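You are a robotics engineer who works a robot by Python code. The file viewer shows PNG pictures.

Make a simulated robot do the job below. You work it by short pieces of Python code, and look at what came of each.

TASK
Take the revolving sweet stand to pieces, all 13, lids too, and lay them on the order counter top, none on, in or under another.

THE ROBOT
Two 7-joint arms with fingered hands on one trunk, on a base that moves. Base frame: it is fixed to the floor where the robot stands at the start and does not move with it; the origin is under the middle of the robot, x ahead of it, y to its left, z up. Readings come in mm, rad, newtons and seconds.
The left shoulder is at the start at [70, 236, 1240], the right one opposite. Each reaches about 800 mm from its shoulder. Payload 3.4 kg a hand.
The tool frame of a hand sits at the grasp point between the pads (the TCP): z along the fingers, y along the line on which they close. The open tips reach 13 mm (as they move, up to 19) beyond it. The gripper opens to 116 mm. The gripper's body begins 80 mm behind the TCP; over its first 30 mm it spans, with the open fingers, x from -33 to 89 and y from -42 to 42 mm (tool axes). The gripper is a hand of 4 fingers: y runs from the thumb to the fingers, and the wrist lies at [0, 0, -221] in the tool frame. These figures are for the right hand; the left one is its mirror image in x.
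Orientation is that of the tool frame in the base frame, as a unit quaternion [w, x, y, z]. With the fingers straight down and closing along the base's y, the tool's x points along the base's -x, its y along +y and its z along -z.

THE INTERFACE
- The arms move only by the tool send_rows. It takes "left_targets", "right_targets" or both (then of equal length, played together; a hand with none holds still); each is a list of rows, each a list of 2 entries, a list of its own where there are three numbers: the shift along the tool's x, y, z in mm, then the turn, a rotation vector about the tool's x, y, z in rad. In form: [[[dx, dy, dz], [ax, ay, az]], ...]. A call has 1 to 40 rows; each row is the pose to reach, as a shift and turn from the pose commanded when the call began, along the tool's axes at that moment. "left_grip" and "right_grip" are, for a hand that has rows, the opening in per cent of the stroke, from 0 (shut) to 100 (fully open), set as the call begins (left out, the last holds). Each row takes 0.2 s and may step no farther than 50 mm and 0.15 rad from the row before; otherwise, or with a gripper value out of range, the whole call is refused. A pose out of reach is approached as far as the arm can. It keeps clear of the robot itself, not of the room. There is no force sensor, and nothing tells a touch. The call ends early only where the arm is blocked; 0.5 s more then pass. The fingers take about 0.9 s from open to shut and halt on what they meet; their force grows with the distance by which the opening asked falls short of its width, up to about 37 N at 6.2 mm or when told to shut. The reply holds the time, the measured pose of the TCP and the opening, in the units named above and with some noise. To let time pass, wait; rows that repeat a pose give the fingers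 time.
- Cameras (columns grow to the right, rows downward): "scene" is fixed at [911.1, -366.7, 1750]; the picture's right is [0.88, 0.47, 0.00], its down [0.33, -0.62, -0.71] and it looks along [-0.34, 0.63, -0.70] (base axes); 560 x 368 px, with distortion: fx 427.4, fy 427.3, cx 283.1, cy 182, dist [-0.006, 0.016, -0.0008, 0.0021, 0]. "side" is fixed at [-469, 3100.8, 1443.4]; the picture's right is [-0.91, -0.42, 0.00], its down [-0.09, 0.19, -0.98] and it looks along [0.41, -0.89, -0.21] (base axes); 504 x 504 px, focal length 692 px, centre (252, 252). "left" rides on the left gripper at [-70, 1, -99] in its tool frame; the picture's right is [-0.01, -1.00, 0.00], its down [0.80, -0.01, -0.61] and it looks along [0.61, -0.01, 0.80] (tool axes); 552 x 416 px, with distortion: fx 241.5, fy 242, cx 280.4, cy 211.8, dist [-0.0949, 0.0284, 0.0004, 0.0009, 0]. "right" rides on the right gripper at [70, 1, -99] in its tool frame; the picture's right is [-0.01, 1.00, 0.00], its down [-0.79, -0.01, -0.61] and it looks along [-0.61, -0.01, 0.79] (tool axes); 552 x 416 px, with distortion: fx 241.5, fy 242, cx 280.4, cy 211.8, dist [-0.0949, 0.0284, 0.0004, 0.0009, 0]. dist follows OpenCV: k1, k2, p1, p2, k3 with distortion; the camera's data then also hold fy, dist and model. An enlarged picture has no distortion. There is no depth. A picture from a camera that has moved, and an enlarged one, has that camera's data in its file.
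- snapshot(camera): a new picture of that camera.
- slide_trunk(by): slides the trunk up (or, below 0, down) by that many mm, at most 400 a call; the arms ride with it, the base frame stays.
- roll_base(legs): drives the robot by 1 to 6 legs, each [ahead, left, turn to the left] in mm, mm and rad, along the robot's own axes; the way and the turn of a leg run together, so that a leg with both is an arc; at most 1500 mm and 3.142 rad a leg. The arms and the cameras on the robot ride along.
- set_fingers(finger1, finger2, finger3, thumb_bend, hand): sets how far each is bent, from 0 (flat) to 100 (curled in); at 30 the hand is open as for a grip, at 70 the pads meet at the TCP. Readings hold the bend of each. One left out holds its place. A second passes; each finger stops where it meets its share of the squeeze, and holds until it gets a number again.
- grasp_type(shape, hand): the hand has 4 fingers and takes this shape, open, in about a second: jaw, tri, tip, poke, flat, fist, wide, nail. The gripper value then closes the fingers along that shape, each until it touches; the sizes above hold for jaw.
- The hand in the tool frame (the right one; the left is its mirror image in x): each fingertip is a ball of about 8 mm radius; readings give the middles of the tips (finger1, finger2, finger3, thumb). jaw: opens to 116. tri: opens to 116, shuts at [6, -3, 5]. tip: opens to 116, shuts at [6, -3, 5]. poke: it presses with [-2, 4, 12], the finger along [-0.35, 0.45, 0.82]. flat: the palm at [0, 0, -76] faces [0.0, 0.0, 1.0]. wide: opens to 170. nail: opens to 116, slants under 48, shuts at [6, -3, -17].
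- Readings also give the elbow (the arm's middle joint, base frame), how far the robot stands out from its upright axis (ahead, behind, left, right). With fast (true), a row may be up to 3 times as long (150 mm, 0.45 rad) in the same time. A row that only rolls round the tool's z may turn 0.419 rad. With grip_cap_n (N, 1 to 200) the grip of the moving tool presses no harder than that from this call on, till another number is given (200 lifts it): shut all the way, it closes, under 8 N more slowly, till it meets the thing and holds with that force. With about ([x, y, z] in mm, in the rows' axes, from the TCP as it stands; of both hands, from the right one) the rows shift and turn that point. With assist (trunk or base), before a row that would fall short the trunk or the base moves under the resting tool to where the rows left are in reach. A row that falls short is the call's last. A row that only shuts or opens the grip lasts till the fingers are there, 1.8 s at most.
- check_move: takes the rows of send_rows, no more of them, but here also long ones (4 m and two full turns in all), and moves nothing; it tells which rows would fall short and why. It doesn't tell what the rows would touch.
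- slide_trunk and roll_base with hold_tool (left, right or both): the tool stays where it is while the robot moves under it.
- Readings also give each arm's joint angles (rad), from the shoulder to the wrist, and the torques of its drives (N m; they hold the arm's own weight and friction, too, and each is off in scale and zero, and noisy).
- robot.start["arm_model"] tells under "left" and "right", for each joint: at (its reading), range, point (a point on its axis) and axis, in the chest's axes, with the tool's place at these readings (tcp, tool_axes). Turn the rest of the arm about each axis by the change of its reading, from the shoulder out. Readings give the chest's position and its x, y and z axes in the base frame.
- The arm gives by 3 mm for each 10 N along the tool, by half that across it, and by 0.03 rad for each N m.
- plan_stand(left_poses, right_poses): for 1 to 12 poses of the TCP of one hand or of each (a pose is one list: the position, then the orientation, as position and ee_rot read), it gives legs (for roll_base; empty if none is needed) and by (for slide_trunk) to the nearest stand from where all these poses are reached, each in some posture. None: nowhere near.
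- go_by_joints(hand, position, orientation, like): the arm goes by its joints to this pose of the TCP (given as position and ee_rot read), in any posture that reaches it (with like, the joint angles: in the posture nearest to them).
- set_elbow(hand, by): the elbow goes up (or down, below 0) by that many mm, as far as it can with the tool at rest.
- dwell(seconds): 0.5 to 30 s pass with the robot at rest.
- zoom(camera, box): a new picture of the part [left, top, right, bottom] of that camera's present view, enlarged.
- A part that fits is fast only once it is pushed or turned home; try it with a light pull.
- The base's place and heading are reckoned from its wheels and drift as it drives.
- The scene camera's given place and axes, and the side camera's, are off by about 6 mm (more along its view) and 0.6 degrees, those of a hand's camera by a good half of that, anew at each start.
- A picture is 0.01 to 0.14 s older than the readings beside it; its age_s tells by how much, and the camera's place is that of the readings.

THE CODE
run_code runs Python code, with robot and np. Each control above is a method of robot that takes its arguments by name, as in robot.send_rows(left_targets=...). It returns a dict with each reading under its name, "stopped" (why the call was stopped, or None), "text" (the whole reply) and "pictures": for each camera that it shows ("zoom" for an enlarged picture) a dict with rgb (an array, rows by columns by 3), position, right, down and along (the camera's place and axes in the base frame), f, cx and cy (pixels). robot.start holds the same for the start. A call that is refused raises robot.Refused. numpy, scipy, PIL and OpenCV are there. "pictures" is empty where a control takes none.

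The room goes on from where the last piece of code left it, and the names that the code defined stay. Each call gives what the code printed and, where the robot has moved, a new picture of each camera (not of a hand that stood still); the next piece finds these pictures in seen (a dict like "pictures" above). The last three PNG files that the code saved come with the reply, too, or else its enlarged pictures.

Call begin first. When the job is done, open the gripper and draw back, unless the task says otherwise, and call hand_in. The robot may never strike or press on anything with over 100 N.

Request:
begin()

```text
The code runs in /workdir/runs/start0.
t: 0.0
left_position: [479.6, 307.3, 1355.7]
left_ee_rot: [0.0, -0.001, 1.0, 0.001]
left_opening: 116.1
left_shape: jaw
left_bend: [30.0, 30.0, 30.0, 30.0]
left_fingertips: [[-20.1, 66.3, 5.5], [18.9, 65.9, 5.5], [19.1, -65.9, 4.5], [-19.7, -66.1, 5.5]]
left_joint angles: [-0.578, 2.555, 0.96, 1.009, 2.231, -2.011, 1.888]
left_joint torques: [8.75, 2.94, 4.17, -2.12, -0.1, 0.11, -0.01]
left_elbow: [215.6, 366.2, 1434.4]
right_position: [407.2, -56.3, 1356.3]
right_ee_rot: [-0.001, 0.0, 1.0, 0.0]
right_opening: 115.9
right_shape: jaw
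right_bend: [30.0, 30.0, 30.0, 30.0]
right_fingertips: [[19.7, 65.5, 5.1], [-19.1, 65.9, 5.1], [-19.6, -66.5, 5.5], [19.0, -66.3, 4.8]]
right_joint angles: [2.365, 0.276, -1.573, 1.206, 2.253, -2.009, -0.483]
right_joint torques: [9.88, 0.5, 3.63, -2.49, -0.04, 0.06, -0.14]
right_elbow: [259.5, -285.0, 1434.6]
trunk travel left (down, up): [-747.0, 193.0]
robot x, y, heading: [-3.2, -0.5, 0.001]
stands out: [575.0, 263.0, 441.0, 346.0]
chest position: [3.2, 1.7, 1239.8]
chest axes: [[1.0, 0.0, -0.0027], [0.0, 1.0, -0.0007], [0.0027, 0.0007, 1.0]]
at 0 s; pictures: scene, right, left, side
```

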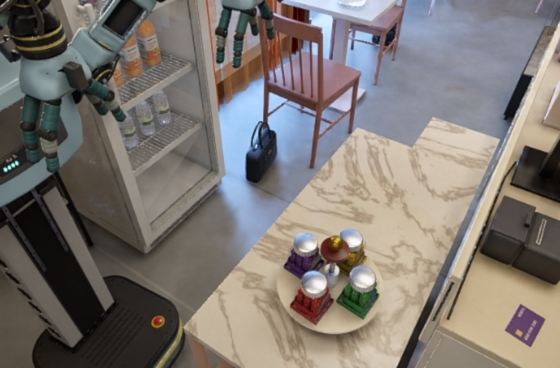

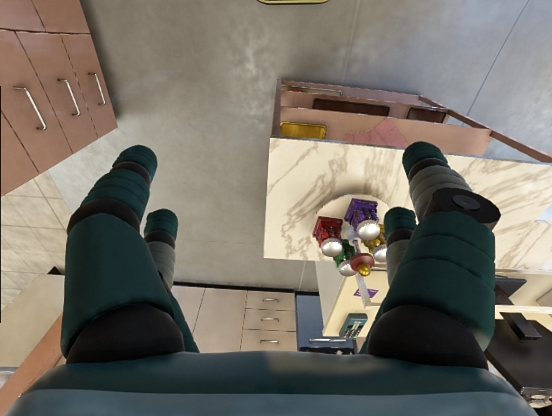

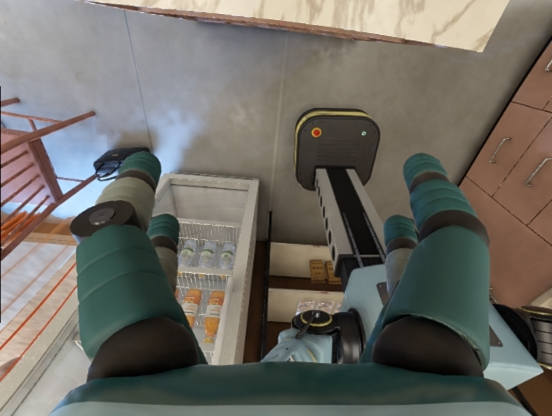

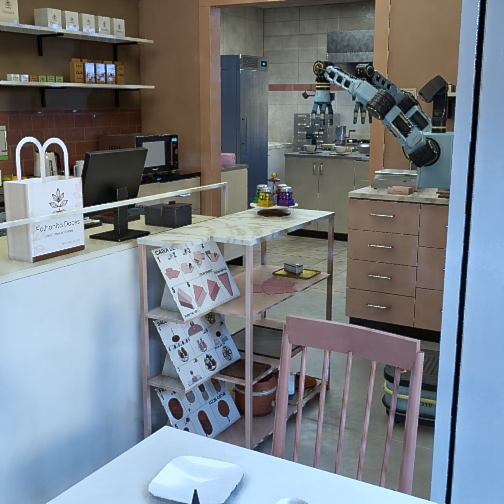

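```python
import json
print(robot.start.keys())
print(robot.start['text'])
print(json.dumps(robot.start['arm_model']))
r=robot.zoom(camera='scene', box=[260,215,400,345])
r=robot.zoom(camera='side', box=[235,165,315,235])
r=robot.zoom(camera='right', box=[290,180,410,310])
print(r['pictures']['zoom'].keys(), r['pictures']['zoom']['rgb'].shape)
```

```text
dict_keys(['stopped', 'text', 't', 'left_position', 'left_ee_rot', 'left_opening', 'left_shape', 'left_bend', 'left_fingertips', 'left_joint angles', 'left_joint torques', 'left_elbow', 'right_position', 'right_ee_rot', 'right_opening', 'right_shape', 'right_bend', 'right_fingertips', 'right_joint angles', 'right_joint torques', 'right_elbow', 'trunk travel left (down, up)', 'robot x, y, heading', 'stands out', 'chest position', 'chest axes', 'pictures', 'arm_model'])
t: 0.0
left_position: [479.6, 307.3, 1355.7]
left_ee_rot: [0.0, -0.001, 1.0, 0.001]
left_opening: 116.1
left_shape: jaw
left_bend: [30.0, 30.0, 30.0, 30.0]
left_fingertips: [[-20.1, 66.3, 5.5], [18.9, 65.9, 5.5], [19.1, -65.9, 4.5], [-19.7, -66.1, 5.5]]
left_joint angles: [-0.578, 2.555, 0.96, 1.009, 2.231, -2.011, 1.888]
left_joint torques: [8.75, 2.94, 4.17, -2.12, -0.1, 0.11, -0.01]
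left_elbow: [215.6, 366.2, 1434.4]
right_position: [407.2, -56.3, 1356.3]
right_ee_rot: [-0.001, 0.0, 1.0, 0.0]
right_opening: 115.9
right_shape: jaw
right_bend: [30.0, 30.0, 30.0, 30.0]
right_fingertips: [[19.7, 65.5, 5.1], [-19.1, 65.9, 5.1], [-19.6, -66.5, 5.5], [19.0, -66.3, 4.8]]
right_joint angles: [2.365, 0.276, -1.573, 1.206, 2.253, -2.009, -0.483]
right_joint torques: [9.88, 0.5, 3.63, -2.49, -0.04, 0.06, -0.14]
right_elbow: [259.5, -285.0, 1434.6]
trunk travel left (down, up): [-747.0, 193.0]
robot x, y, heading: [-3.2, -0.5, 0.001]
stands out: [575.0, 263.0, 441.0, 346.0]
chest position: [3.2, 1.7, 1239.8]
chest axes: [[1.0, 0.0, -0.0027], [0.0, 1.0, -0.0007], [0.0027, 0.0007, 1.0]]
{"left": {"at": [-0.5777, 2.55429, 0.95958, 1.00863, 2.23036, -2.01044, 1.88845], "range": [[-1.15192, 2.96706], [-0.40143, 2.56563], [-2.56563, 2.56563], [0.03491, 2.51327], [-2.86234, 2.86234], [-2.00713, 2.00713], [-3.00197, 3.00197]], "point": [[66.7, 168.3, 0.4], [66.7, 235.2, 0.4], [103.8, 280.6, 57.8], [211.4, 367.0, 193.6], [294.5, 363.5, 251.3], [471.5, 305.3, 340.1], [471.8, 305.4, 285.1]], "axis": [[0.0, -1.0, -0.0007], [0.8392, 0.0004, -0.5438], [-0.4527, -0.5536, -0.699], [0.5144, 0.4782, -0.7118], [-0.8575, 0.2818, -0.4303], [-0.3111, -0.9504, -0.0024], [-0.0057, -0.0007, 1.0]], "slides": [false, false, false, false, false, false, false], "tcp": [472.8, 305.5, 118.7], "tool_axes": [[-1.0, -0.0012, -0.0057], [-0.0012, 1.0, 0.0006], [0.0057, 0.0007, -1.0]]}, "right": {"at": [2.3644, 0.27576, -1.57237, 1.20532, 2.25374, -2.00957, -0.48363], "range": [[-1.15192, 2.96706], [-0.40143, 2.56563], [-2.56563, 2.56563], [0.03491, 2.51327], [-2.86234, 2.86234], [-2.00713, 2.00713], [-3.00197, 3.00197]], "point": [[66.7, -170.1, 0.1], [66.7, -237.0, 0.1], [121.9, -259.4, 56.5], [256.2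, -284.0, 193.7], [313.0, -223.4, 251.6], [399.6, -58.1, 339.7], [399.8, -58.0, 284.8]], "axis": [[0.0, -1.0, -0.0007], [0.7147, 0.0005, -0.6994], [0.673, -0.2728, 0.6875], [-0.7144, 0.0011, 0.6997], [0.4195, 0.801, 0.4271], [0.8853, -0.4651, 0.0027], [0.0035, 0.001, -1.0]], "slides": [false, false, false, false, false, false, false], "tcp": [400.4, -57.9, 118.3], "tool_axes": [[-1.0, 0.0001, -0.0035], [0.0001, 1.0, 0.001], [0.0035, 0.001, -1.0]]}}
dict_keys(['position', 'right', 'down', 'along', 'f', 'cx', 'cy', 'age_s', 'rgb']) (417, 552, 3)
at 0 s; pictures: 002_zoom.png, 003_zoom.png, 004_zoom.png
```

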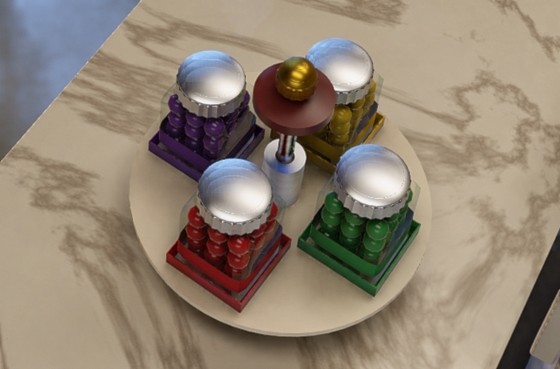

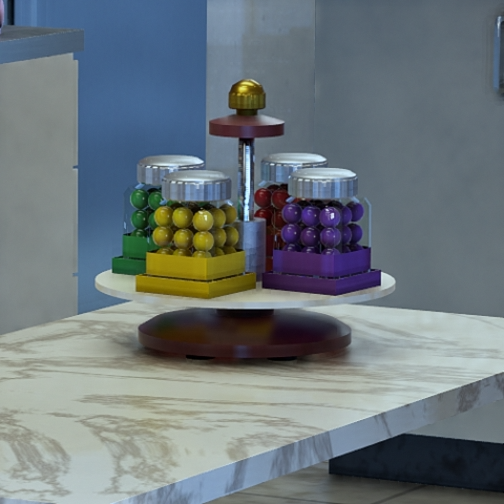

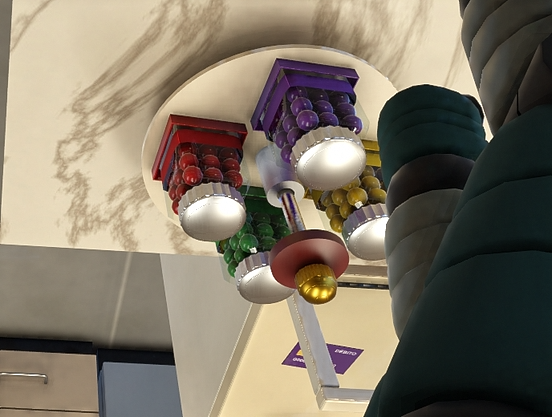

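```python
P={}
r=robot.zoom(camera='scene', box=[305,222,365,290]); P['sc1']=r['pictures']['zoom']
r=robot.zoom(camera='side', box=[255,172,295,212]); P['sd1']=r['pictures']['zoom']
r=robot.zoom(camera='side', box=[247,185,301,225]); P['sd2']=r['pictures']['zoom']
for k,v in P.items(): print(k,{a:b for a,b in v.items() if a!='rgb'}, v['rgb'].shape)
for k,v in robot.start['pictures'].items(): print(k,{a:b for a,b in v.items() if a!='rgb'}, v['rgb'].shape)
```

```text
sc1 {'position': array([ 911.1, -366.7, 1750. ]), 'right': array([0.8813, 0.4726, 0.    ]), 'down': array([ 0.3305, -0.6162, -0.7149]), 'along': array([-0.3379,  0.63  , -0.6992]), 'f': 2316.3, 'cx': -1.1, 'cy': -216.8, 'age_s': 0.02} (369, 560, 3)
sd1 {'position': array([-469. , 3100.8, 1443.4]), 'right': array([-0.9098, -0.4151,  0.    ]), 'down': array([-0.0881,  0.1931, -0.9772]), 'along': array([ 0.4057, -0.889 , -0.2123]), 'f': 8723.8, 'cx': -37.8, 'cy': 1008.0, 'age_s': 0.02} (504, 504, 3)
sd2 {'position': array([-469. , 3100.8, 1443.4]), 'right': array([-0.9098, -0.4151,  0.    ]), 'down': array([-0.0881,  0.1931, -0.9772]), 'along': array([ 0.4057, -0.889 , -0.2123]), 'f': 6462.1, 'cx': 46.7, 'cy': 690.7, 'age_s': 0.02} (504, 504, 3)
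scene {'position': array([ 911.1, -366.7, 1750. ]), 'right': array([0.8813, 0.4726, 0.    ]), 'down': array([ 0.3305, -0.6162, -0.7149]), 'along': array([-0.3379,  0.63  , -0.6992]), 'f': 427.4, 'cx': 283.1, 'cy': 182.0, 'fy': 427.3, 'dist': array([-0.006 ,  0.016 , -0.0008,  0.0021,  0.    ]), 'model': 'radial', 'age_s': 0.02} (368, 560, 3)
right {'position': array([ 337.7,  -57.3, 1457.1]), 'right': array([9.4e-03, 1.0e+00, 4.0e-04]), 'down': array([ 0.7957, -0.0077,  0.6057]), 'along': array([ 0.6057, -0.0054, -0.7957]), 'f': 241.5, 'cx': 280.4, 'cy': 211.8, 'fy': 242.0, 'dist': array([-0.0949,  0.0284,  0.0004,  0.0009,  0.    ]), 'model': 'radial', 'age_s': 0.042} (416, 552, 3)
left {'position': array([ 551.5,  308. , 1457.1]), 'right': array([ 1.100e-02, -9.999e-01, -6.000e-04]), 'down': array([-0.796 , -0.0091,  0.6053]), 'along': array([-0.6052, -0.0062, -0.796 ]), 'f': 241.5, 'cx': 280.4, 'cy': 211.8, 'fy': 242.0, 'dist': array([-0.0949,  0.0284,  0.0004,  0.0009,  0.    ]), 'model': 'radial', 'age_s': 0.041} (416, 552, 3)
side {'position': array([-469. , 3100.8, 1443.4]), 'right': array([-0.9098, -0.4151,  0.    ]), 'down': array([-0.0881,  0.1931, -0.9772]), 'along': array([ 0.4057, -0.889 , -0.2123]), 'f': 692.4, 'cx': 252.0, 'cy': 252.0, 'age_s': 0.02} (504, 504, 3)
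at 0 s; pictures: 005_zoom.png, 006_zoom.png, 007_zoom.png
```

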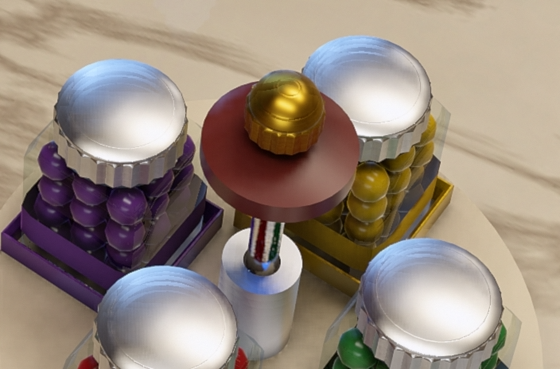

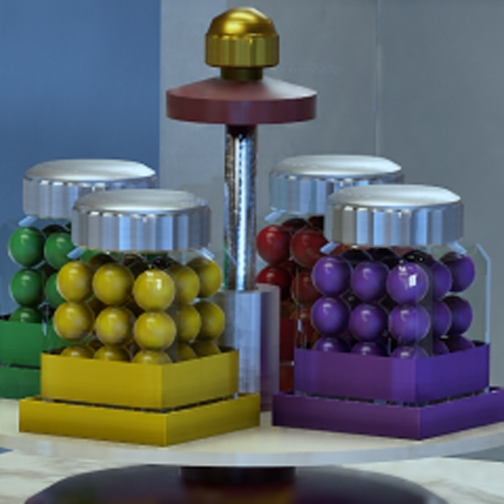

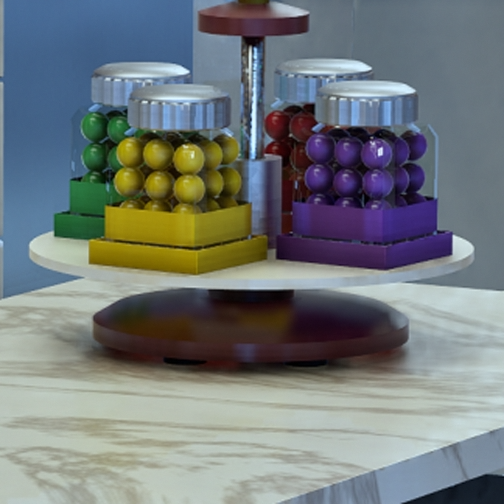

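```python
import numpy as np, cv2
from PIL import Image, ImageDraw
from scipy.spatial.transform import Rotation as Rot
np.set_printoptions(precision=3, suppress=True, linewidth=160)
def ray(pic,u,v):
    f=pic['f']; fy=pic.get('fy',f)
    if 'dist' in pic and pic['dist'] is not None:
        K=np.array([[f,0,pic['cx']],[0,fy,pic['cy']],[0,0,1.]])
        p=cv2.undistortPointsIter(np.array([[[u,v]]],float),K,np.array(pic['dist'],float),None,None,(cv2.TERM_CRITERIA_COUNT|cv2.TERM_CRITERIA_EPS,50,1e-9))[0,0]
    else:
        p=np.array([(u-pic['cx'])/f,(v-pic['cy'])/fy])
    d=p[0]*np.array(pic['right'])+p[1]*np.array(pic['down'])+np.array(pic['along'])
    return np.array(pic['position'],float), d/np.linalg.norm(d)
def onz(pic,u,v,z):
    o,d=ray(pic,u,v); return o+d*(z-o[2])/d[2]
def tri(*obs):
    A=np.zeros((3,3)); b=np.zeros(3); R=[]
    for pic,u,v in obs:
        o,d=ray(pic,u,v); M=np.eye(3)-np.outer(d,d); A+=M; b+=M@o; R.append((o,M))
    p=np.linalg.solve(A,b)
    return p,[round(float(np.linalg.norm(M@(p-o))),1) for o,M in R]
def proj(pic,p):
    p=np.atleast_2d(np.array(p,float))-np.array(pic['position'])
    x=p@np.array(pic['right']); y=p@np.array(pic['down']); z=p@np.array(pic['along'])
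    x=x/z;y=y/z
    if 'dist' in pic and pic['dist'] is not None:
        k1,k2,p1,p2,k3=pic['dist']; r2=x*x+y*y; s=1+k1*r2+k2*r2*r2+k3*r2**3
        x,y=x*s+2*p1*x*y+p2*(r2+2*x*x), y*s+p1*(r2+2*y*y)+2*p2*x*y
    return np.squeeze(np.stack([pic['cx']+pic['f']*x,pic['cy']+pic.get('fy',pic['f'])*y],-1))
S0=robot.start['pictures']
r=robot.zoom(camera='side', box=[125,150,345,370]); P['sd3']=r['pictures']['zoom']
r=robot.zoom(camera='scene', box=[160,100,560,368]); P['sc2']=r['pictures']['zoom']
r=robot.zoom(camera='right', box=[250,70,552,300]); P['r2']=r['pictures']['zoom']
print(tri((P['sc1'],285,98),(P['sd1'],242,25)))
```

```text
(array([ 770.233,  119.572, 1113.499]), [7.0, 7.0])
at 0 s; pictures: 008_zoom.png, 009_zoom.png, 010_zoom.png
```

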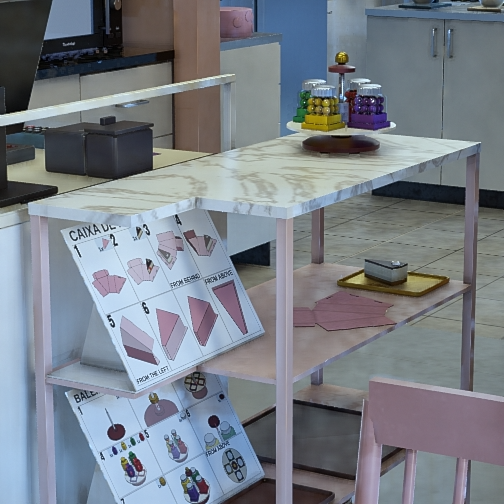

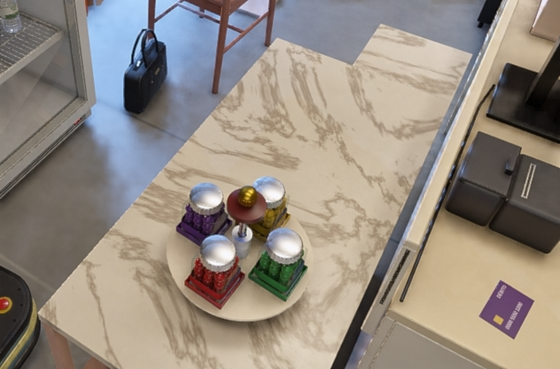

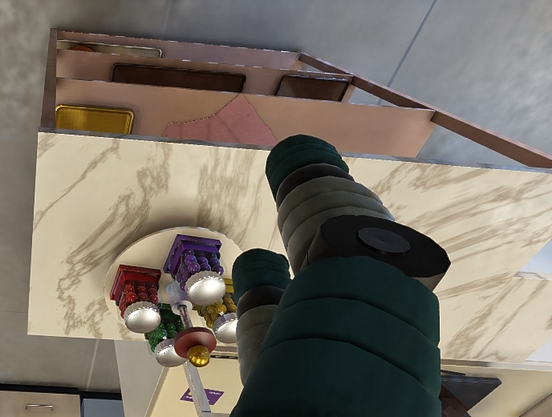

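```python
r=robot.zoom(camera='side', box=[150,312,245,407]); 
r=robot.zoom(camera='side', box=[152,315,212,365]); 
r=robot.zoom(camera='side', box=[170,340,242,392]); 
```

```text
at 0 s; pictures: 011_zoom.png, 012_zoom.png, 013_zoom.png
```

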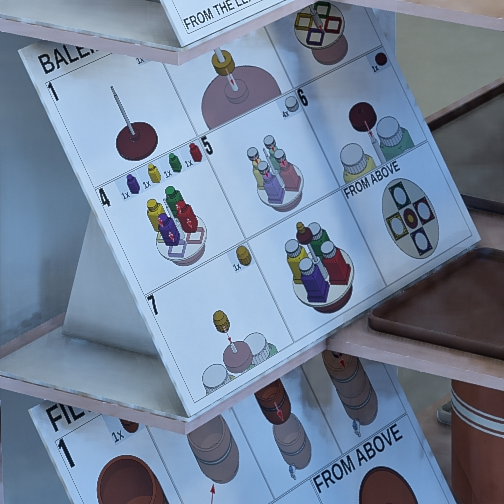

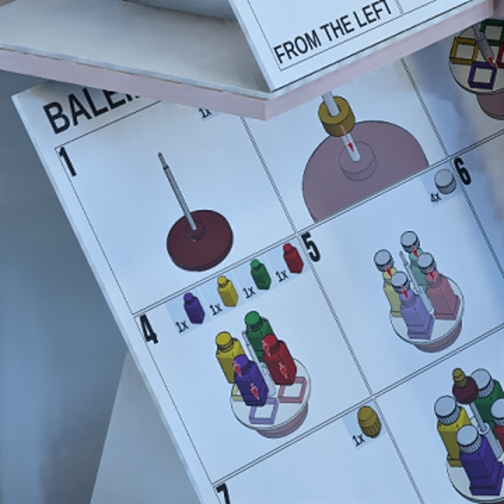

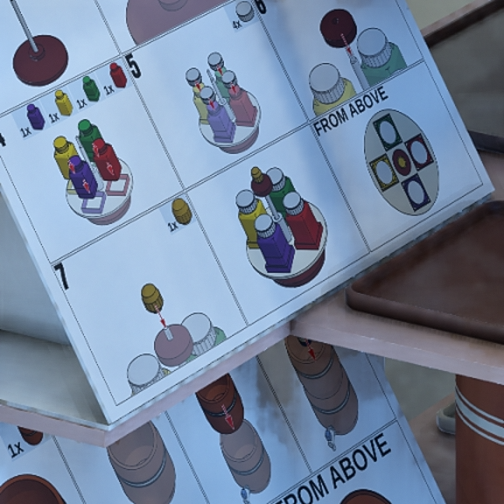

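```python
r=robot.zoom(camera='side', box=[183,356,207,388]); 
r=robot.zoom(camera='side', box=[190,328,230,354]); 
r=robot.zoom(camera='side', box=[182,311,224,338]); 
```

```text
at 0 s; pictures: 014_zoom.png, 015_zoom.png, 016_zoom.png
```

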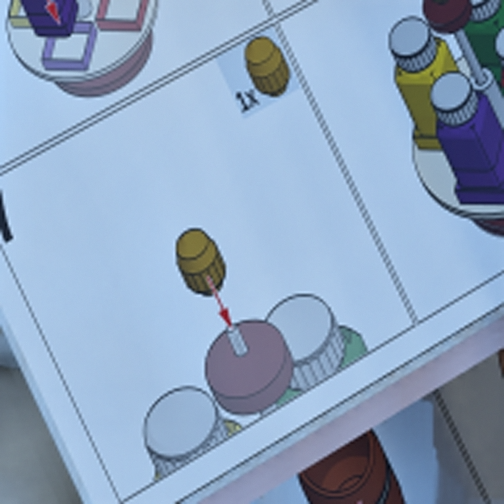

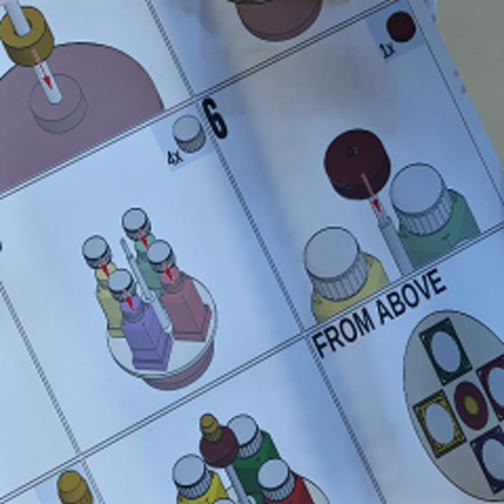

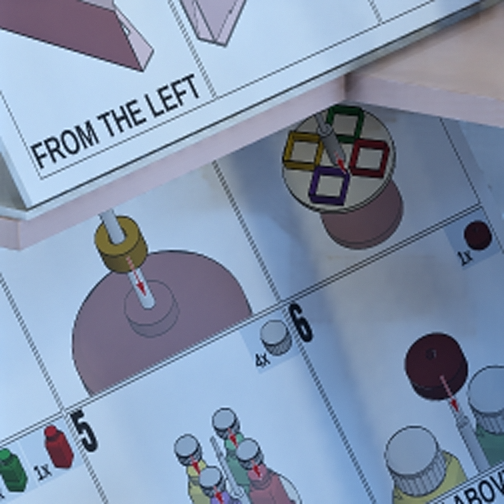

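```python
print(tri((P['sc2'],38,316),(P['r2'],38,131),(P['sd3'],481,141)))
print(tri((P['sc2'],38,316),(P['r2'],38,131)))
print(tri((P['sc2'],277,39),(P['sd3'],290,207)))
print(tri((P['sc2'],473,54),(P['sd3'],29,203)))
print('knob',tri((P['sc2'],247,196),(P['r2'],198,355),(P['sd3'],342,58)))
print('knob',tri((P['sc2'],247,196),(P['r2'],198,355)))
for z in (900,920,940):
  print(z,[onz(P['sc2'],u,v,z).round() for u,v in [(38,316),(277,39),(352,65),(381,24),(473,54),(331,368)]], onz(P['r2'],27,333,z), onz(P['r2'],38,131,z))
```

```text
(array([536.964, -89.51 , 919.672]), [9.1, 7.8, 7.7])
(array([532.774, -89.224, 911.083]), [6.7, 6.7])
(array([610.337, 715.302, 918.917]), [10.1, 10.1])
(array([1020.687,  882.937,  917.094]), [11.4, 11.4])
knob (array([ 768.433,  123.893, 1106.55 ]), [8.7, 3.8, 6.7])
knob (array([ 763.792,  121.577, 1107.625]), [5.4, 5.4])
900 [array([525., -92., 900.]), array([595., 734., 900.]), array([779., 723., 900.]), array([797., 911., 900.]), array([1014.,  894.,  900.]), array([944.,  43., 900.])] [ 952.44  -120.641  900.   ] [539.814 -83.702 900.   ]
920 [array([534., -98., 920.]), array([602., 708., 920.]), array([782., 698., 920.]), array([800., 881., 920.]), array([1011.,  865.,  920.]), array([943.,  34., 920.])] [ 930.371 -118.367  920.   ] [532.558 -82.754 920.   ]
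940 [array([ 543., -105.,  940.]), array([610., 682., 940.]), array([785., 672., 940.]), array([803., 851., 940.]), array([1009.,  835.,  940.]), array([943.,  24., 940.])] [ 908.301 -116.093  940.   ] [525.302 -81.806 940.   ]
at 0 s; pictures: none, as the robot has not moved
```

```python
r=robot.zoom(camera='left', box=[270,85,410,205]); P['l1']=r['pictures']['zoom']
for z in (100,200,280):
    print(z,[onz(S0['left'],u,v,z).round() for u,v in [(337,108),(300,125),(378,120),(337,190)]], [onz(S0['right'],u,v,z).round() for u,v in [(293,4)]])
print('estop',tri((S0['left'],316,132),(S0['scene'],158,322)))
q=[0,0,1,0]
print(robot.plan_stand(right_poses=[[766,122,1150]+q,[830,122,1020]+q,[700,122,1020]+q,[766,122,1000]+q])['text'])
print(robot.plan_stand(right_poses=[[766,122,1150]+q,[830,122,1020]+q,[700,122,1020]+q,[766,122,1000]+q],left_poses=[[766,122,1150]+q,[830,122,1020]+q,[700,122,1020]+q,[766,122,1000]+q])['text'])
```

```text
100 [array([228.,  -1., 100.]), array([131., 195., 100.]), array([ 170., -241.,  100.]), array([-294.,  -76.,  100.])] [array([216.,  -1., 100.])]
200 [array([251.,  22., 200.]), array([162., 203., 200.]), array([ 198., -201.,  200.]), array([-232.,  -48.,  200.])] [array([225.,  -5., 200.])]
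280 [array([270.,  40., 280.]), array([186., 210., 280.]), array([ 221., -168.,  280.]), array([-182.,  -25.,  280.])] [array([232.,  -8., 280.])]
estop (array([117.199, 112.77 , 207.699]), [11.6, 11.6])
legs: [[225.0, 150.0, 0.0], [0.0, 0.0, 0.524]]
by: 0.0
legs: None
by: None
at 0 s; pictures: scene, side, 017_zoom.png
```

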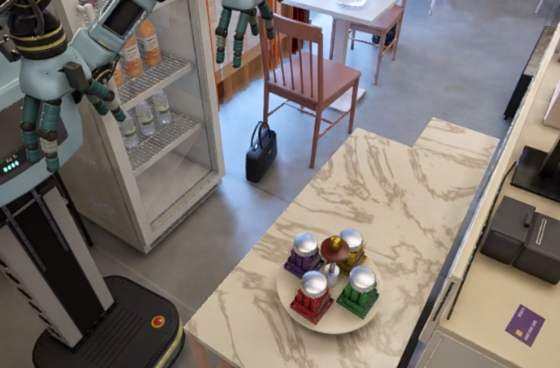

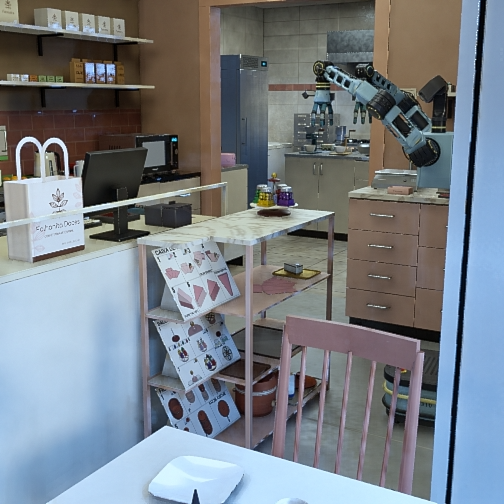

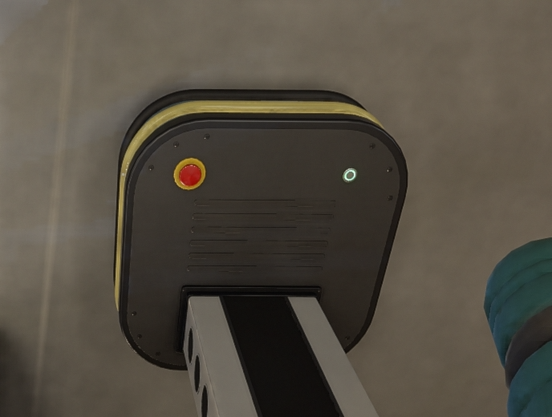

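```python
print('fridge',[onz(S0['scene'],u,v,0).round() for u,v in [(148,254),(223,184)]],'bag',onz(S0['scene'],255,182,0).round(),'chair',onz(S0['scene'],312,168,0).round())
print('fridge L',[onz(S0['left'],u,v,0).round() for u,v in [(259,178),(165,174)]])
AM=robot.start['arm_model']
from scipy.optimize import least_squares
def fk(hand,q):
    m=AM[hand]; R=np.eye(3); t=np.zeros(3); pts=[]
    for i in range(7):
        a=np.array(m['axis'][i]);a=a/np.linalg.norm(a); p=np.array(m['point'][i])
        pts.append(R@p+t)
        Ri=Rot.from_rotvec(a*(q[i]-m['at'][i])).as_matrix()
        t=t+R@(p-Ri@p); R=R@Ri
    T=np.array(m['tool_axes']).T
    return R@np.array(m['tcp'])+t, R@T, pts
def ik(hand,p,R,chest,q0,head=0.):
    Rc=Rot.from_euler('z',head).as_matrix()
    pl=Rc.T@(np.array(p)-np.array(chest)); Rl=Rc.T@R
    lo,hi=np.array(AM[hand]['range']).T
    def f(q):
        pp,RR,_=fk(hand,q)
        return np.r_[pp-pl,200*Rot.from_matrix(RR@Rl.T).as_rotvec(),0.5*(q-q0)]
    s=least_squares(f,np.clip(q0,lo+1e-3,hi-1e-3),bounds=(lo,hi))
    return s.x,np.linalg.norm(s.fun[:6])
def ori(yaw=0,tilt=0,roll=0,hand='right'):
    """fingers down, camera side toward the robot; tilt>0 swings the fingers forward; yaw about vertical (deg)"""
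    R0=np.diag([-1.,1,-1]) if hand=='right' else np.diag([1.,-1,-1])
    return Rot.from_euler('z',yaw,degrees=True).as_matrix()@Rot.from_euler('y',-tilt,degrees=True).as_matrix()@R0@Rot.from_euler('z',roll,degrees=True).as_matrix()
q0=np.array(robot.start['right_joint angles'])
for ch in [(280,250,1240),(280,250,1400),(280,300,1400)]:
  print(ch)
  for p in [(766,122,1150),(830,122,1020),(700,122,1020),(650,300,940),(880,300,940),(700,500,940),(850,480,940)]:
    q,e=ik('right',p,ori(),ch,q0); print('  ',p,q.round(2),round(e,1),(fk('right',q)[2][3]+ch).round())
```

```text
fridge [array([-287.,  436.,   -0.]), array([-236., 1030.,    0.])] bag [ -80. 1132.    0.] chair [ 162. 1400.    0.]
fridge L [array([-267.,  447.,    0.]), array([-237., 1100.,    0.])]
(280, 250, 1240)
   (766, 122, 1150) [ 2.04  0.56 -1.8   1.55  1.97 -1.62 -0.62] 0.0 [ 569. -109. 1347.]
   (830, 122, 1020) [ 1.8   0.42 -1.92  1.29  1.84 -1.39 -0.76] 0.0 [ 603.  -75. 1289.]
   (700, 122, 1020) [ 1.91  0.7  -1.94  1.96  1.76 -1.34 -0.38] 0.0 [ 564. -143. 1305.]
   (650, 300, 940) [ 1.73  0.08 -1.96  1.7   1.7  -1.18 -0.01] 0.0 [ 619.   19. 1275.]
   (880, 300, 940) [ 1.43 -0.39 -1.7   0.2   1.62 -1.35 -0.98] 20.9 [ 587.  142. 1203.]
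   (700, 500, 940) [ 1.33 -0.4  -1.57  0.93  1.32 -1.35 -0.23] 46.7 [ 581.  146. 1184.]
   (850, 480, 940) [ 1.38 -0.4  -1.57  0.58  1.38 -1.17 -0.57] 84.7 [ 583.  146. 1195.]
(280, 250, 1400)
   (766, 122, 1150) [ 1.81  0.57 -1.96  1.65  1.76 -1.3  -0.56] 0.0 [ 587. -112. 1448.]
   (830, 122, 1020) [ 1.51  0.32 -2.03  1.12  1.74 -1.12 -0.8 ] 0.0 [ 613.  -49. 1371.]
   (700, 122, 1020) [ 1.6   0.59 -2.11  1.81  1.46 -1.06 -0.33] 0.0 [ 588. -118. 1392.]
   (650, 300, 940) [ 1.36 -0.04 -2.13  1.39  1.44 -1.   -0.05] 0.0 [ 610.   49. 1330.]
   (880, 300, 940) [ 1.11 -0.35 -1.53  0.2   1.26 -1.02 -0.97] 50.7 [ 569.  133. 1292.]
   (700, 500, 940) [ 0.93 -0.4  -1.57  0.75  0.96 -1.1  -0.33] 66.3 [ 540.  146. 1258.]
   (850, 480, 940) [ 1.06 -0.4  -1.57  0.47  1.12 -0.9  -0.61] 112.0 [ 557.  146. 1283.]
(280, 300, 1400)
   (766, 122, 1150) [ 1.83  0.71 -1.99  1.7   1.74 -1.31 -0.65] 0.0 [ 566.  -96. 1446.]
   (830, 122, 1020) [ 1.52  0.45 -2.04  1.18  1.73 -1.1  -0.87] 0.0 [ 603.  -33. 1374.]
   (700, 122, 1020) [ 1.62  0.74 -2.14  1.86  1.44 -1.05 -0.43] 0.0 [ 565. -104. 1395.]
   (650, 300, 940) [ 1.37  0.14 -2.13  1.55  1.35 -1.   -0.04] 0.0 [ 613.   50. 1332.]
   (880, 300, 940) [ 1.12 -0.28 -1.53  0.2   1.3  -1.06 -1.05] 36.0 [ 577.  166. 1291.]
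   (700, 500, 940) [ 0.95 -0.4  -1.57  0.7   1.   -1.18 -0.39] 35.6 [ 543.  196. 1261.]
   (850, 480, 940) [ 1.07 -0.4  -1.57  0.4   1.17 -0.95 -0.69] 86.2 [ 558.  196. 1286.]
at 0 s; pictures: none, as the robot has not moved
```

```python
r=robot.roll_base(legs=[[100,0,0],[0,370,0],[170,0,0],[0,0,-0.087]])
print(r['text'])
```

```text
t: 5.8
left_position: [775.7, 627.6, 1355.1]
left_ee_rot: [0.0, 0.045, 0.999, 0.0]
left_opening: 116.1
left_shape: jaw
left_bend: [30.0, 30.0, 30.0, 30.0]
left_fingertips: [[-20.1, 66.3, 5.5], [18.9, 65.9, 5.5], [19.1, -65.9, 4.5], [-19.7, -66.1, 5.5]]
left_joint angles: [-0.579, 2.557, 0.96, 1.005, 2.231, -2.012, 1.887]
left_joint torques: [9.19, 2.47, 4.16, -2.09, -0.11, 0.07, 0.04]
left_elbow: [516.6, 711.7, 1431.2]
right_position: [670.7, 271.8, 1355.5]
right_ee_rot: [-0.002, 0.046, 0.999, -0.001]
right_opening: 115.9
right_shape: jaw
right_bend: [30.0, 30.0, 30.0, 30.0]
right_fingertips: [[19.7, 65.5, 5.1], [-19.1, 65.9, 5.1], [-19.6, -66.5, 5.5], [19.0, -66.3, 4.8]]
right_joint angles: [2.363, 0.274, -1.573, 1.203, 2.253, -2.011, -0.485]
right_joint torques: [10.66, 0.99, 3.82, -1.95, 0.06, 0.07, -0.08]
right_elbow: [501.6, 62.3, 1432.3]
trunk travel left (down, up): [-747.0, 193.0]
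robot x, y, heading: [267.7, 364.6, -0.097]
stands out: [577.0, 263.0, 440.0, 346.0]
chest position: [272.9, 366.5, 1240.6]
chest axes: [[0.9958, -0.092, -0.0034], [0.092, 0.9958, -0.0003], [0.0034, 0.0, 1.0]]
at 6 s; pictures: scene, right, left, side
```

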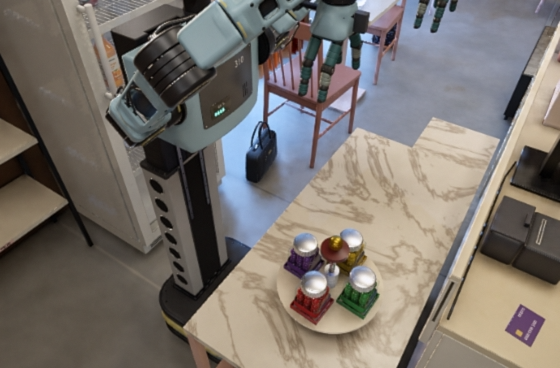

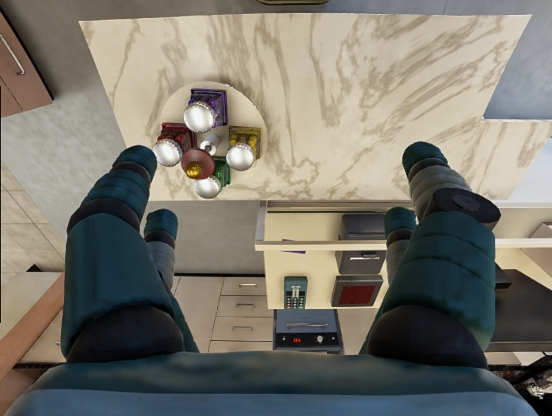

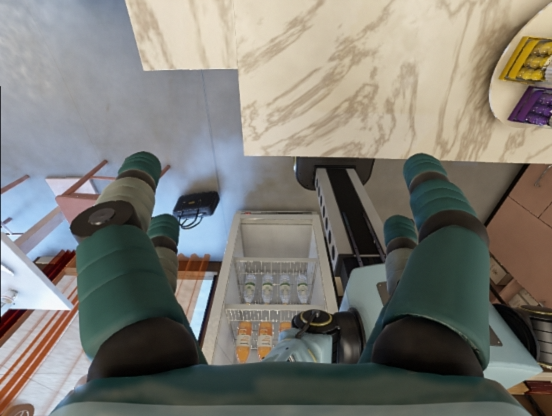

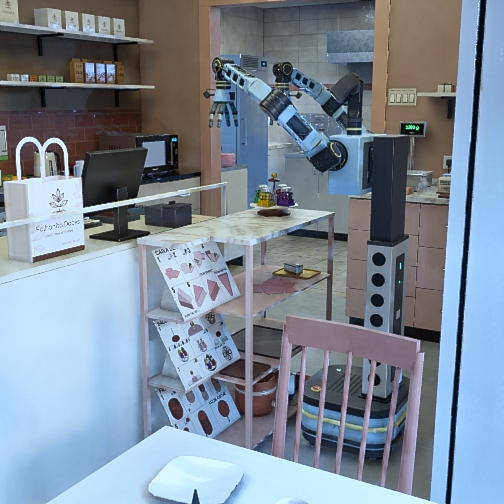

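```python
ST={'r':r}
def q2R(q): return Rot.from_quat([q[1],q[2],q[3],q[0]]).as_matrix()
def R2q(R): x=Rot.from_matrix(R).as_quat(); return [float(x[3]),float(x[0]),float(x[1]),float(x[2])]
def upd(r):
    ST['r']=r
    if r.get('stopped'): print('STOPPED:',r['stopped'])
    return r
def pose(hand='right'):
    r=ST['r']; return np.array(r[hand+'_position'],float), q2R(r[hand+'_ee_rot'])
def rows_to(p0,R0,way,step=35,astep=0.13):
    rows=[]; pa,Ra=p0,R0
    for w in way:
        pb=np.array(w[0],float); Rb=w[1] if w[1] is not None else Ra
        st=w[2] if len(w)>2 else step
        rv=Rot.from_matrix(Ra.T@Rb).as_rotvec()
        n=max(1,int(np.ceil(max(np.linalg.norm(pb-pa)/st,np.linalg.norm(rv)/astep)-1e-6)))
        for i in range(1,n+1):
            p=pa+(pb-pa)*i/n; R=Ra@Rot.from_rotvec(rv*i/n).as_matrix()
            rows.append([(R0.T@(p-p0)).tolist(),Rot.from_matrix(R0.T@R).as_rotvec().tolist()])
        pa,Ra=pb,Rb
    return rows
def send(hand,rows,grip=None,**kw):
    a={hand+'_targets':rows}
    if grip is not None: a[hand+'_grip']=grip
    return upd(robot.send_rows(**a,**kw))
def goto(p,R=None,hand='right',step=35,grip=None,astep=0.13,**kw):
    p0,R0=pose(hand)
    rows=rows_to(p0,R0,[(p,R)],step,astep)
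    if len(rows)>40:
        Rb=R0 if R is None else R
        Rm=R0@Rot.from_rotvec(Rot.from_matrix(R0.T@Rb).as_rotvec()/2).as_matrix()
        r=goto((p0+np.array(p))/2,Rm,hand,step,grip,astep,**kw)
        if r['stopped']: return r
        return goto(p,Rb,hand,step,grip,astep,**kw)
    return send(hand,rows,grip,**kw)
def rel(d,hand='right',step=35,grip=None,**kw):
    p0,R0=pose(hand); return goto(p0+np.array(d,float),R0,hand,step,grip,**kw)
def grip(g,hand='right',n=1,**kw):
    return send(hand,[[[0,0,0],[0,0,0]]]*n,g,**kw)
def info(hand='right'):
    r=ST['r']; p,R=pose(hand)
    print(hand,'t',r['t'],'p',p,'z',R[:,2],'x',R[:,0],'open',r[hand+'_opening'],'\n   q',np.array(r[hand+'_joint angles']),'tau',np.array(r[hand+'_joint torques']),'elb',r[hand+'_elbow'],'\n   bend',r[hand+'_bend'],'tips',r[hand+'_fingertips'])
def snap(cam='right'):
    r=robot.snapshot(camera=cam); pic=r['pictures'][cam]
    if 'right_position' in r: ST['r']=r
    return pic
def zoom(cam,box):
    r=robot.zoom(camera=cam,box=[float(b) for b in box]); return r['pictures']['zoom']
upd(robot.slide_trunk(by=120))
r=goto([680,140,1260],ori(-5))
info()
V=[]
def rec(hand='right'):
    pic=snap(hand); p,R=pose(hand); V.append(dict(pic=pic,p=p,R=R,hand=hand)); return pic
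pic=rec()
print(robot.snapshot(camera='right').keys())
z=zoom('right',[150,60,410,300])
```

```text
right t 10.5 p [ 678.   138.4 1259.2] z [-0.004  0.    -1.   ] x [-0.996  0.092  0.004] open 115.9 
   q [ 2.133  0.876 -1.843  1.92   1.958 -1.613 -0.569] tau [10.39 -2.08  5.34 -1.16  0.07 -0.04 -0.07] elb [470.6, -81.9, 1454.7] 
   bend [30.0, 30.0, 30.0, 30.0] tips [[19.7, 65.5, 5.1], [-19.1, 65.9, 5.1], [-19.6, -66.5, 5.5], [19.0, -66.3, 4.8]]
dict_keys(['stopped', 'text', 'taken', 'pictures'])
at 11 s; pictures: scene, right, left, side, 027_zoom.png
```

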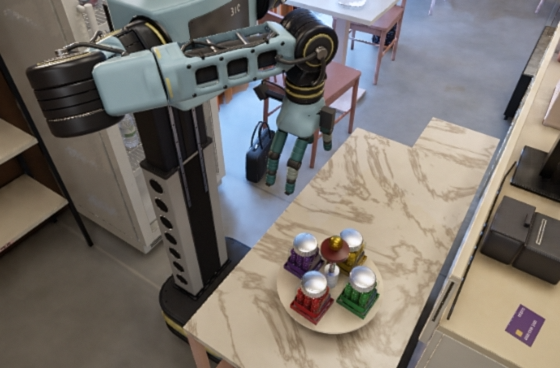

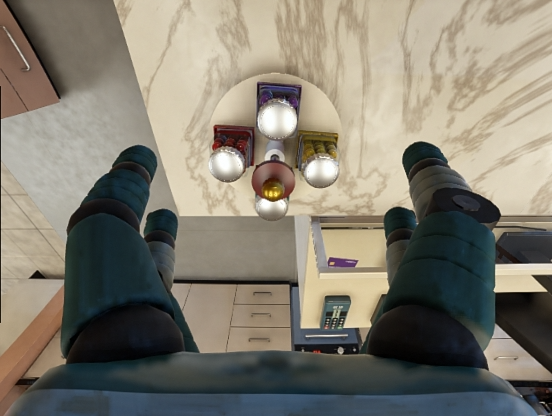

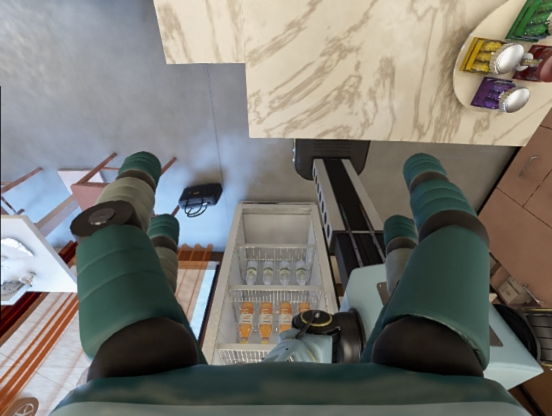

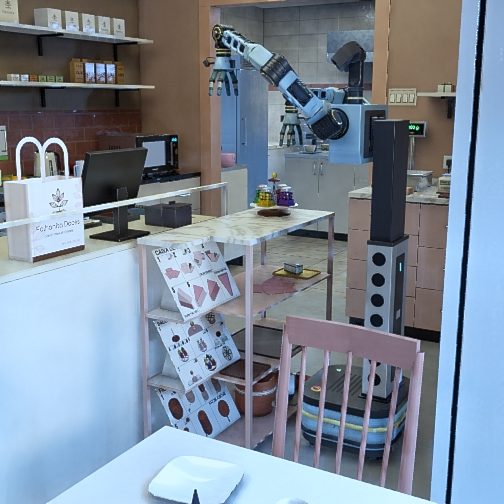

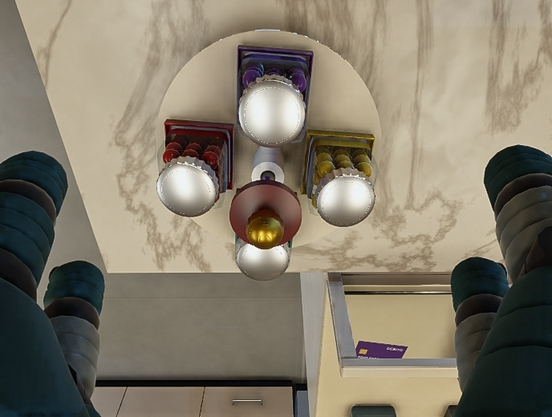

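```python
C=np.array([768,122,0.])
def view(yaw,dist,z,tilt=0,c=None):
    c=C if c is None else c
    d=np.array([np.cos(np.radians(yaw)),np.sin(np.radians(yaw)),0])
    p=np.array([c[0],c[1],z])-d*dist
    r=goto(p,ori(yaw,tilt)); upd(robot.dwell(seconds=0.5)); rec(); info()
    V[-1]['zoom']=zoom('right',[140,40,420,251])
view(-5,60,1180)
view(60,60,1180)
view(110,60,1180)
view(30,0,1200,-15)
view(-60,60,1180)
view(-120,30,1180)
view(-175,10,1180)
view(-60,120,1160,15)
view(-5,130,1150,15)
def sheet(imgs,name,cols=3):
    h=max(i.shape[0] for i in imgs); w=max(i.shape[1] for i in imgs)
    rows=(len(imgs)+cols-1)//cols
    S=np.zeros((rows*h,cols*w,3),np.uint8)
    for k,i in enumerate(imgs): S[(k//cols)*h:(k//cols)*h+i.shape[0],(k%cols)*w:(k%cols)*w+i.shape[1]]=i
    Image.fromarray(S).save(name)
sheet([v['zoom']['rgb'] for v in V[1:]],'views.png')
```

```text
right t 12.2 p [ 709.3  129.  1181.4] z [ 0.     0.004 -1.   ] x [-0.996  0.084  0.   ] open 115.9 
   q [ 2.011  0.852 -1.958  1.864  1.831 -1.44  -0.637] tau [11.17 -1.47  5.46 -0.67 -0.01  0.04 -0.08] elb [486.9, -79.1, 1434.3] 
   bend [30.0, 30.0, 30.0, 30.0] tips [[19.7, 65.5, 5.1], [-19.1, 65.9, 5.1], [-19.6, -66.5, 5.5], [19.0, -66.3, 4.8]]
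right t 14.9 p [ 738.2   70.  1180.2] z [ 0.003 -0.01  -1.   ] x [-0.498 -0.867  0.007] open 115.9 
   q [ 1.943  0.913 -1.915  1.712  1.778 -1.497 -1.96 ] tau [11.19 -2.61  5.47 -0.64 -0.06  0.05 -0.08] elb [477.1, -89.6, 1420.9] 
   bend [30.0, 30.0, 30.0, 30.0] tips [[19.7, 65.5, 5.1], [-19.1, 65.9, 5.1], [-19.6, -66.5, 5.5], [19.0, -66.3, 4.8]]
right t 17.4 p [ 788.1   65.7 1180. ] z [ 0.001  0.009 -1.   ] x [ 0.343 -0.939 -0.008] open 115.9 
   q [ 1.831  0.778 -1.824  1.433  1.768 -1.52  -2.955] tau [12.89 -1.11  5.67 -0.28 -0.06  0.07 -0.05] elb [509.3, -65.3, 1411.6] 
   bend [30.0, 30.0, 30.0, 30.0] tips [[19.7, 65.5, 5.1], [-19.1, 65.9, 5.1], [-19.6, -66.5, 5.5], [19.0, -66.3, 4.8]]
right t 20.7 p [ 769.6  122.4 1200.2] z [-0.225 -0.127 -0.966] x [-0.839 -0.479  0.258] open 115.9 
   q [ 1.909  0.48  -1.937  1.253  1.941 -1.735 -1.482] tau [13.73 -0.83  4.76 -1.38 -0.05 -0.16 -0.1 ] elb [547.8, 0.0, 1433.9] 
   bend [30.0, 30.0, 30.0, 30.0] tips [[19.7, 65.5, 5.1], [-19.1, 65.9, 5.1], [-19.6, -66.5, 5.5], [19.0, -66.3, 4.8]]
right t 24.3 p [ 737.6  173.4 1179.1] z [ 0.    -0.007 -1.   ] x [-0.502  0.865 -0.006] open 115.9 
   q [ 2.068  0.62  -2.068  1.714  1.943 -1.342  0.332] tau [11.84 -0.88  5.03 -1.68  0.01  0.02 -0.16] elb [518.1, -33.4, 1460.7] 
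   bend [30.0, 30.0, 30.0, 30.0] tips [[19.7, 65.5, 5.1], [-19.1, 65.9, 5.1], [-19.6, -66.5, 5.5], [19.0, -66.3, 4.8]]
right t 27.1 p [ 782.3  148.5 1179.3] z [-0.003  0.01  -1.   ] x [0.501 0.865 0.007] open 115.9 
   q [ 2.091  0.529 -2.189  1.48   2.068 -1.306  1.175] tau [12.6  -1.12  4.73 -2.4  -0.02  0.08 -0.13] elb [529.3, -17.1, 1466.9] 
   bend [30.0, 30.0, 30.0, 30.0] tips [[19.7, 65.5, 5.1], [-19.1, 65.9, 5.1], [-19.6, -66.5, 5.5], [19.0, -66.3, 4.8]]
right t 29.7 p [ 778.2  122.4 1180.9] z [ 0.   -0.01 -1.  ] x [ 0.996  0.09  -0.   ] open 115.9 
   q [ 2.084  0.607 -2.168  1.518  2.002 -1.333  2.122] tau [12.97 -1.39  4.95 -1.73 -0.07  0.12 -0.13] elb [520.1, -30.2, 1462.9] 
   bend [30.0, 30.0, 30.0, 30.0] tips [[19.7, 65.5, 5.1], [-19.1, 65.9, 5.1], [-19.6, -66.5, 5.5], [19.0, -66.3, 4.8]]
right t 34.0 p [ 708.4  225.7 1160. ] z [ 0.131 -0.222 -0.966] x [-0.483  0.837 -0.257] open 115.9 
   q [ 2.056  0.41  -2.039  1.869  1.731 -1.381  0.731] tau [11.58  0.3   4.85 -1.15 -0.17 -0.12 -0.13] elb [546.2, 15.0, 1470.2] 
   bend [30.0, 30.0, 30.0, 30.0] tips [[19.7, 65.5, 5.1], [-19.1, 65.9, 5.1], [-19.6, -66.5, 5.5], [19.0, -66.3, 4.8]]
right t 36.7 p [ 637.8  133.5 1151.1] z [ 0.259 -0.02  -0.966] x [-0.961  0.09  -0.26 ] open 115.9 
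   q [ 2.208  1.072 -2.203  2.412  1.464 -1.237 -0.267] tau [ 7.66 -3.56  4.48 -0.73 -0.17  0.14 -0.1 ] elb [429.2, -115.3, 1437.3] 
   bend [30.0, 30.0, 30.0, 30.0] tips [[19.7, 65.5, 5.1], [-19.1, 65.9, 5.1], [-19.6, -66.5, 5.5], [19.0, -66.3, 4.8]]
at 37 s; pictures: scene, right, side, views.png
```

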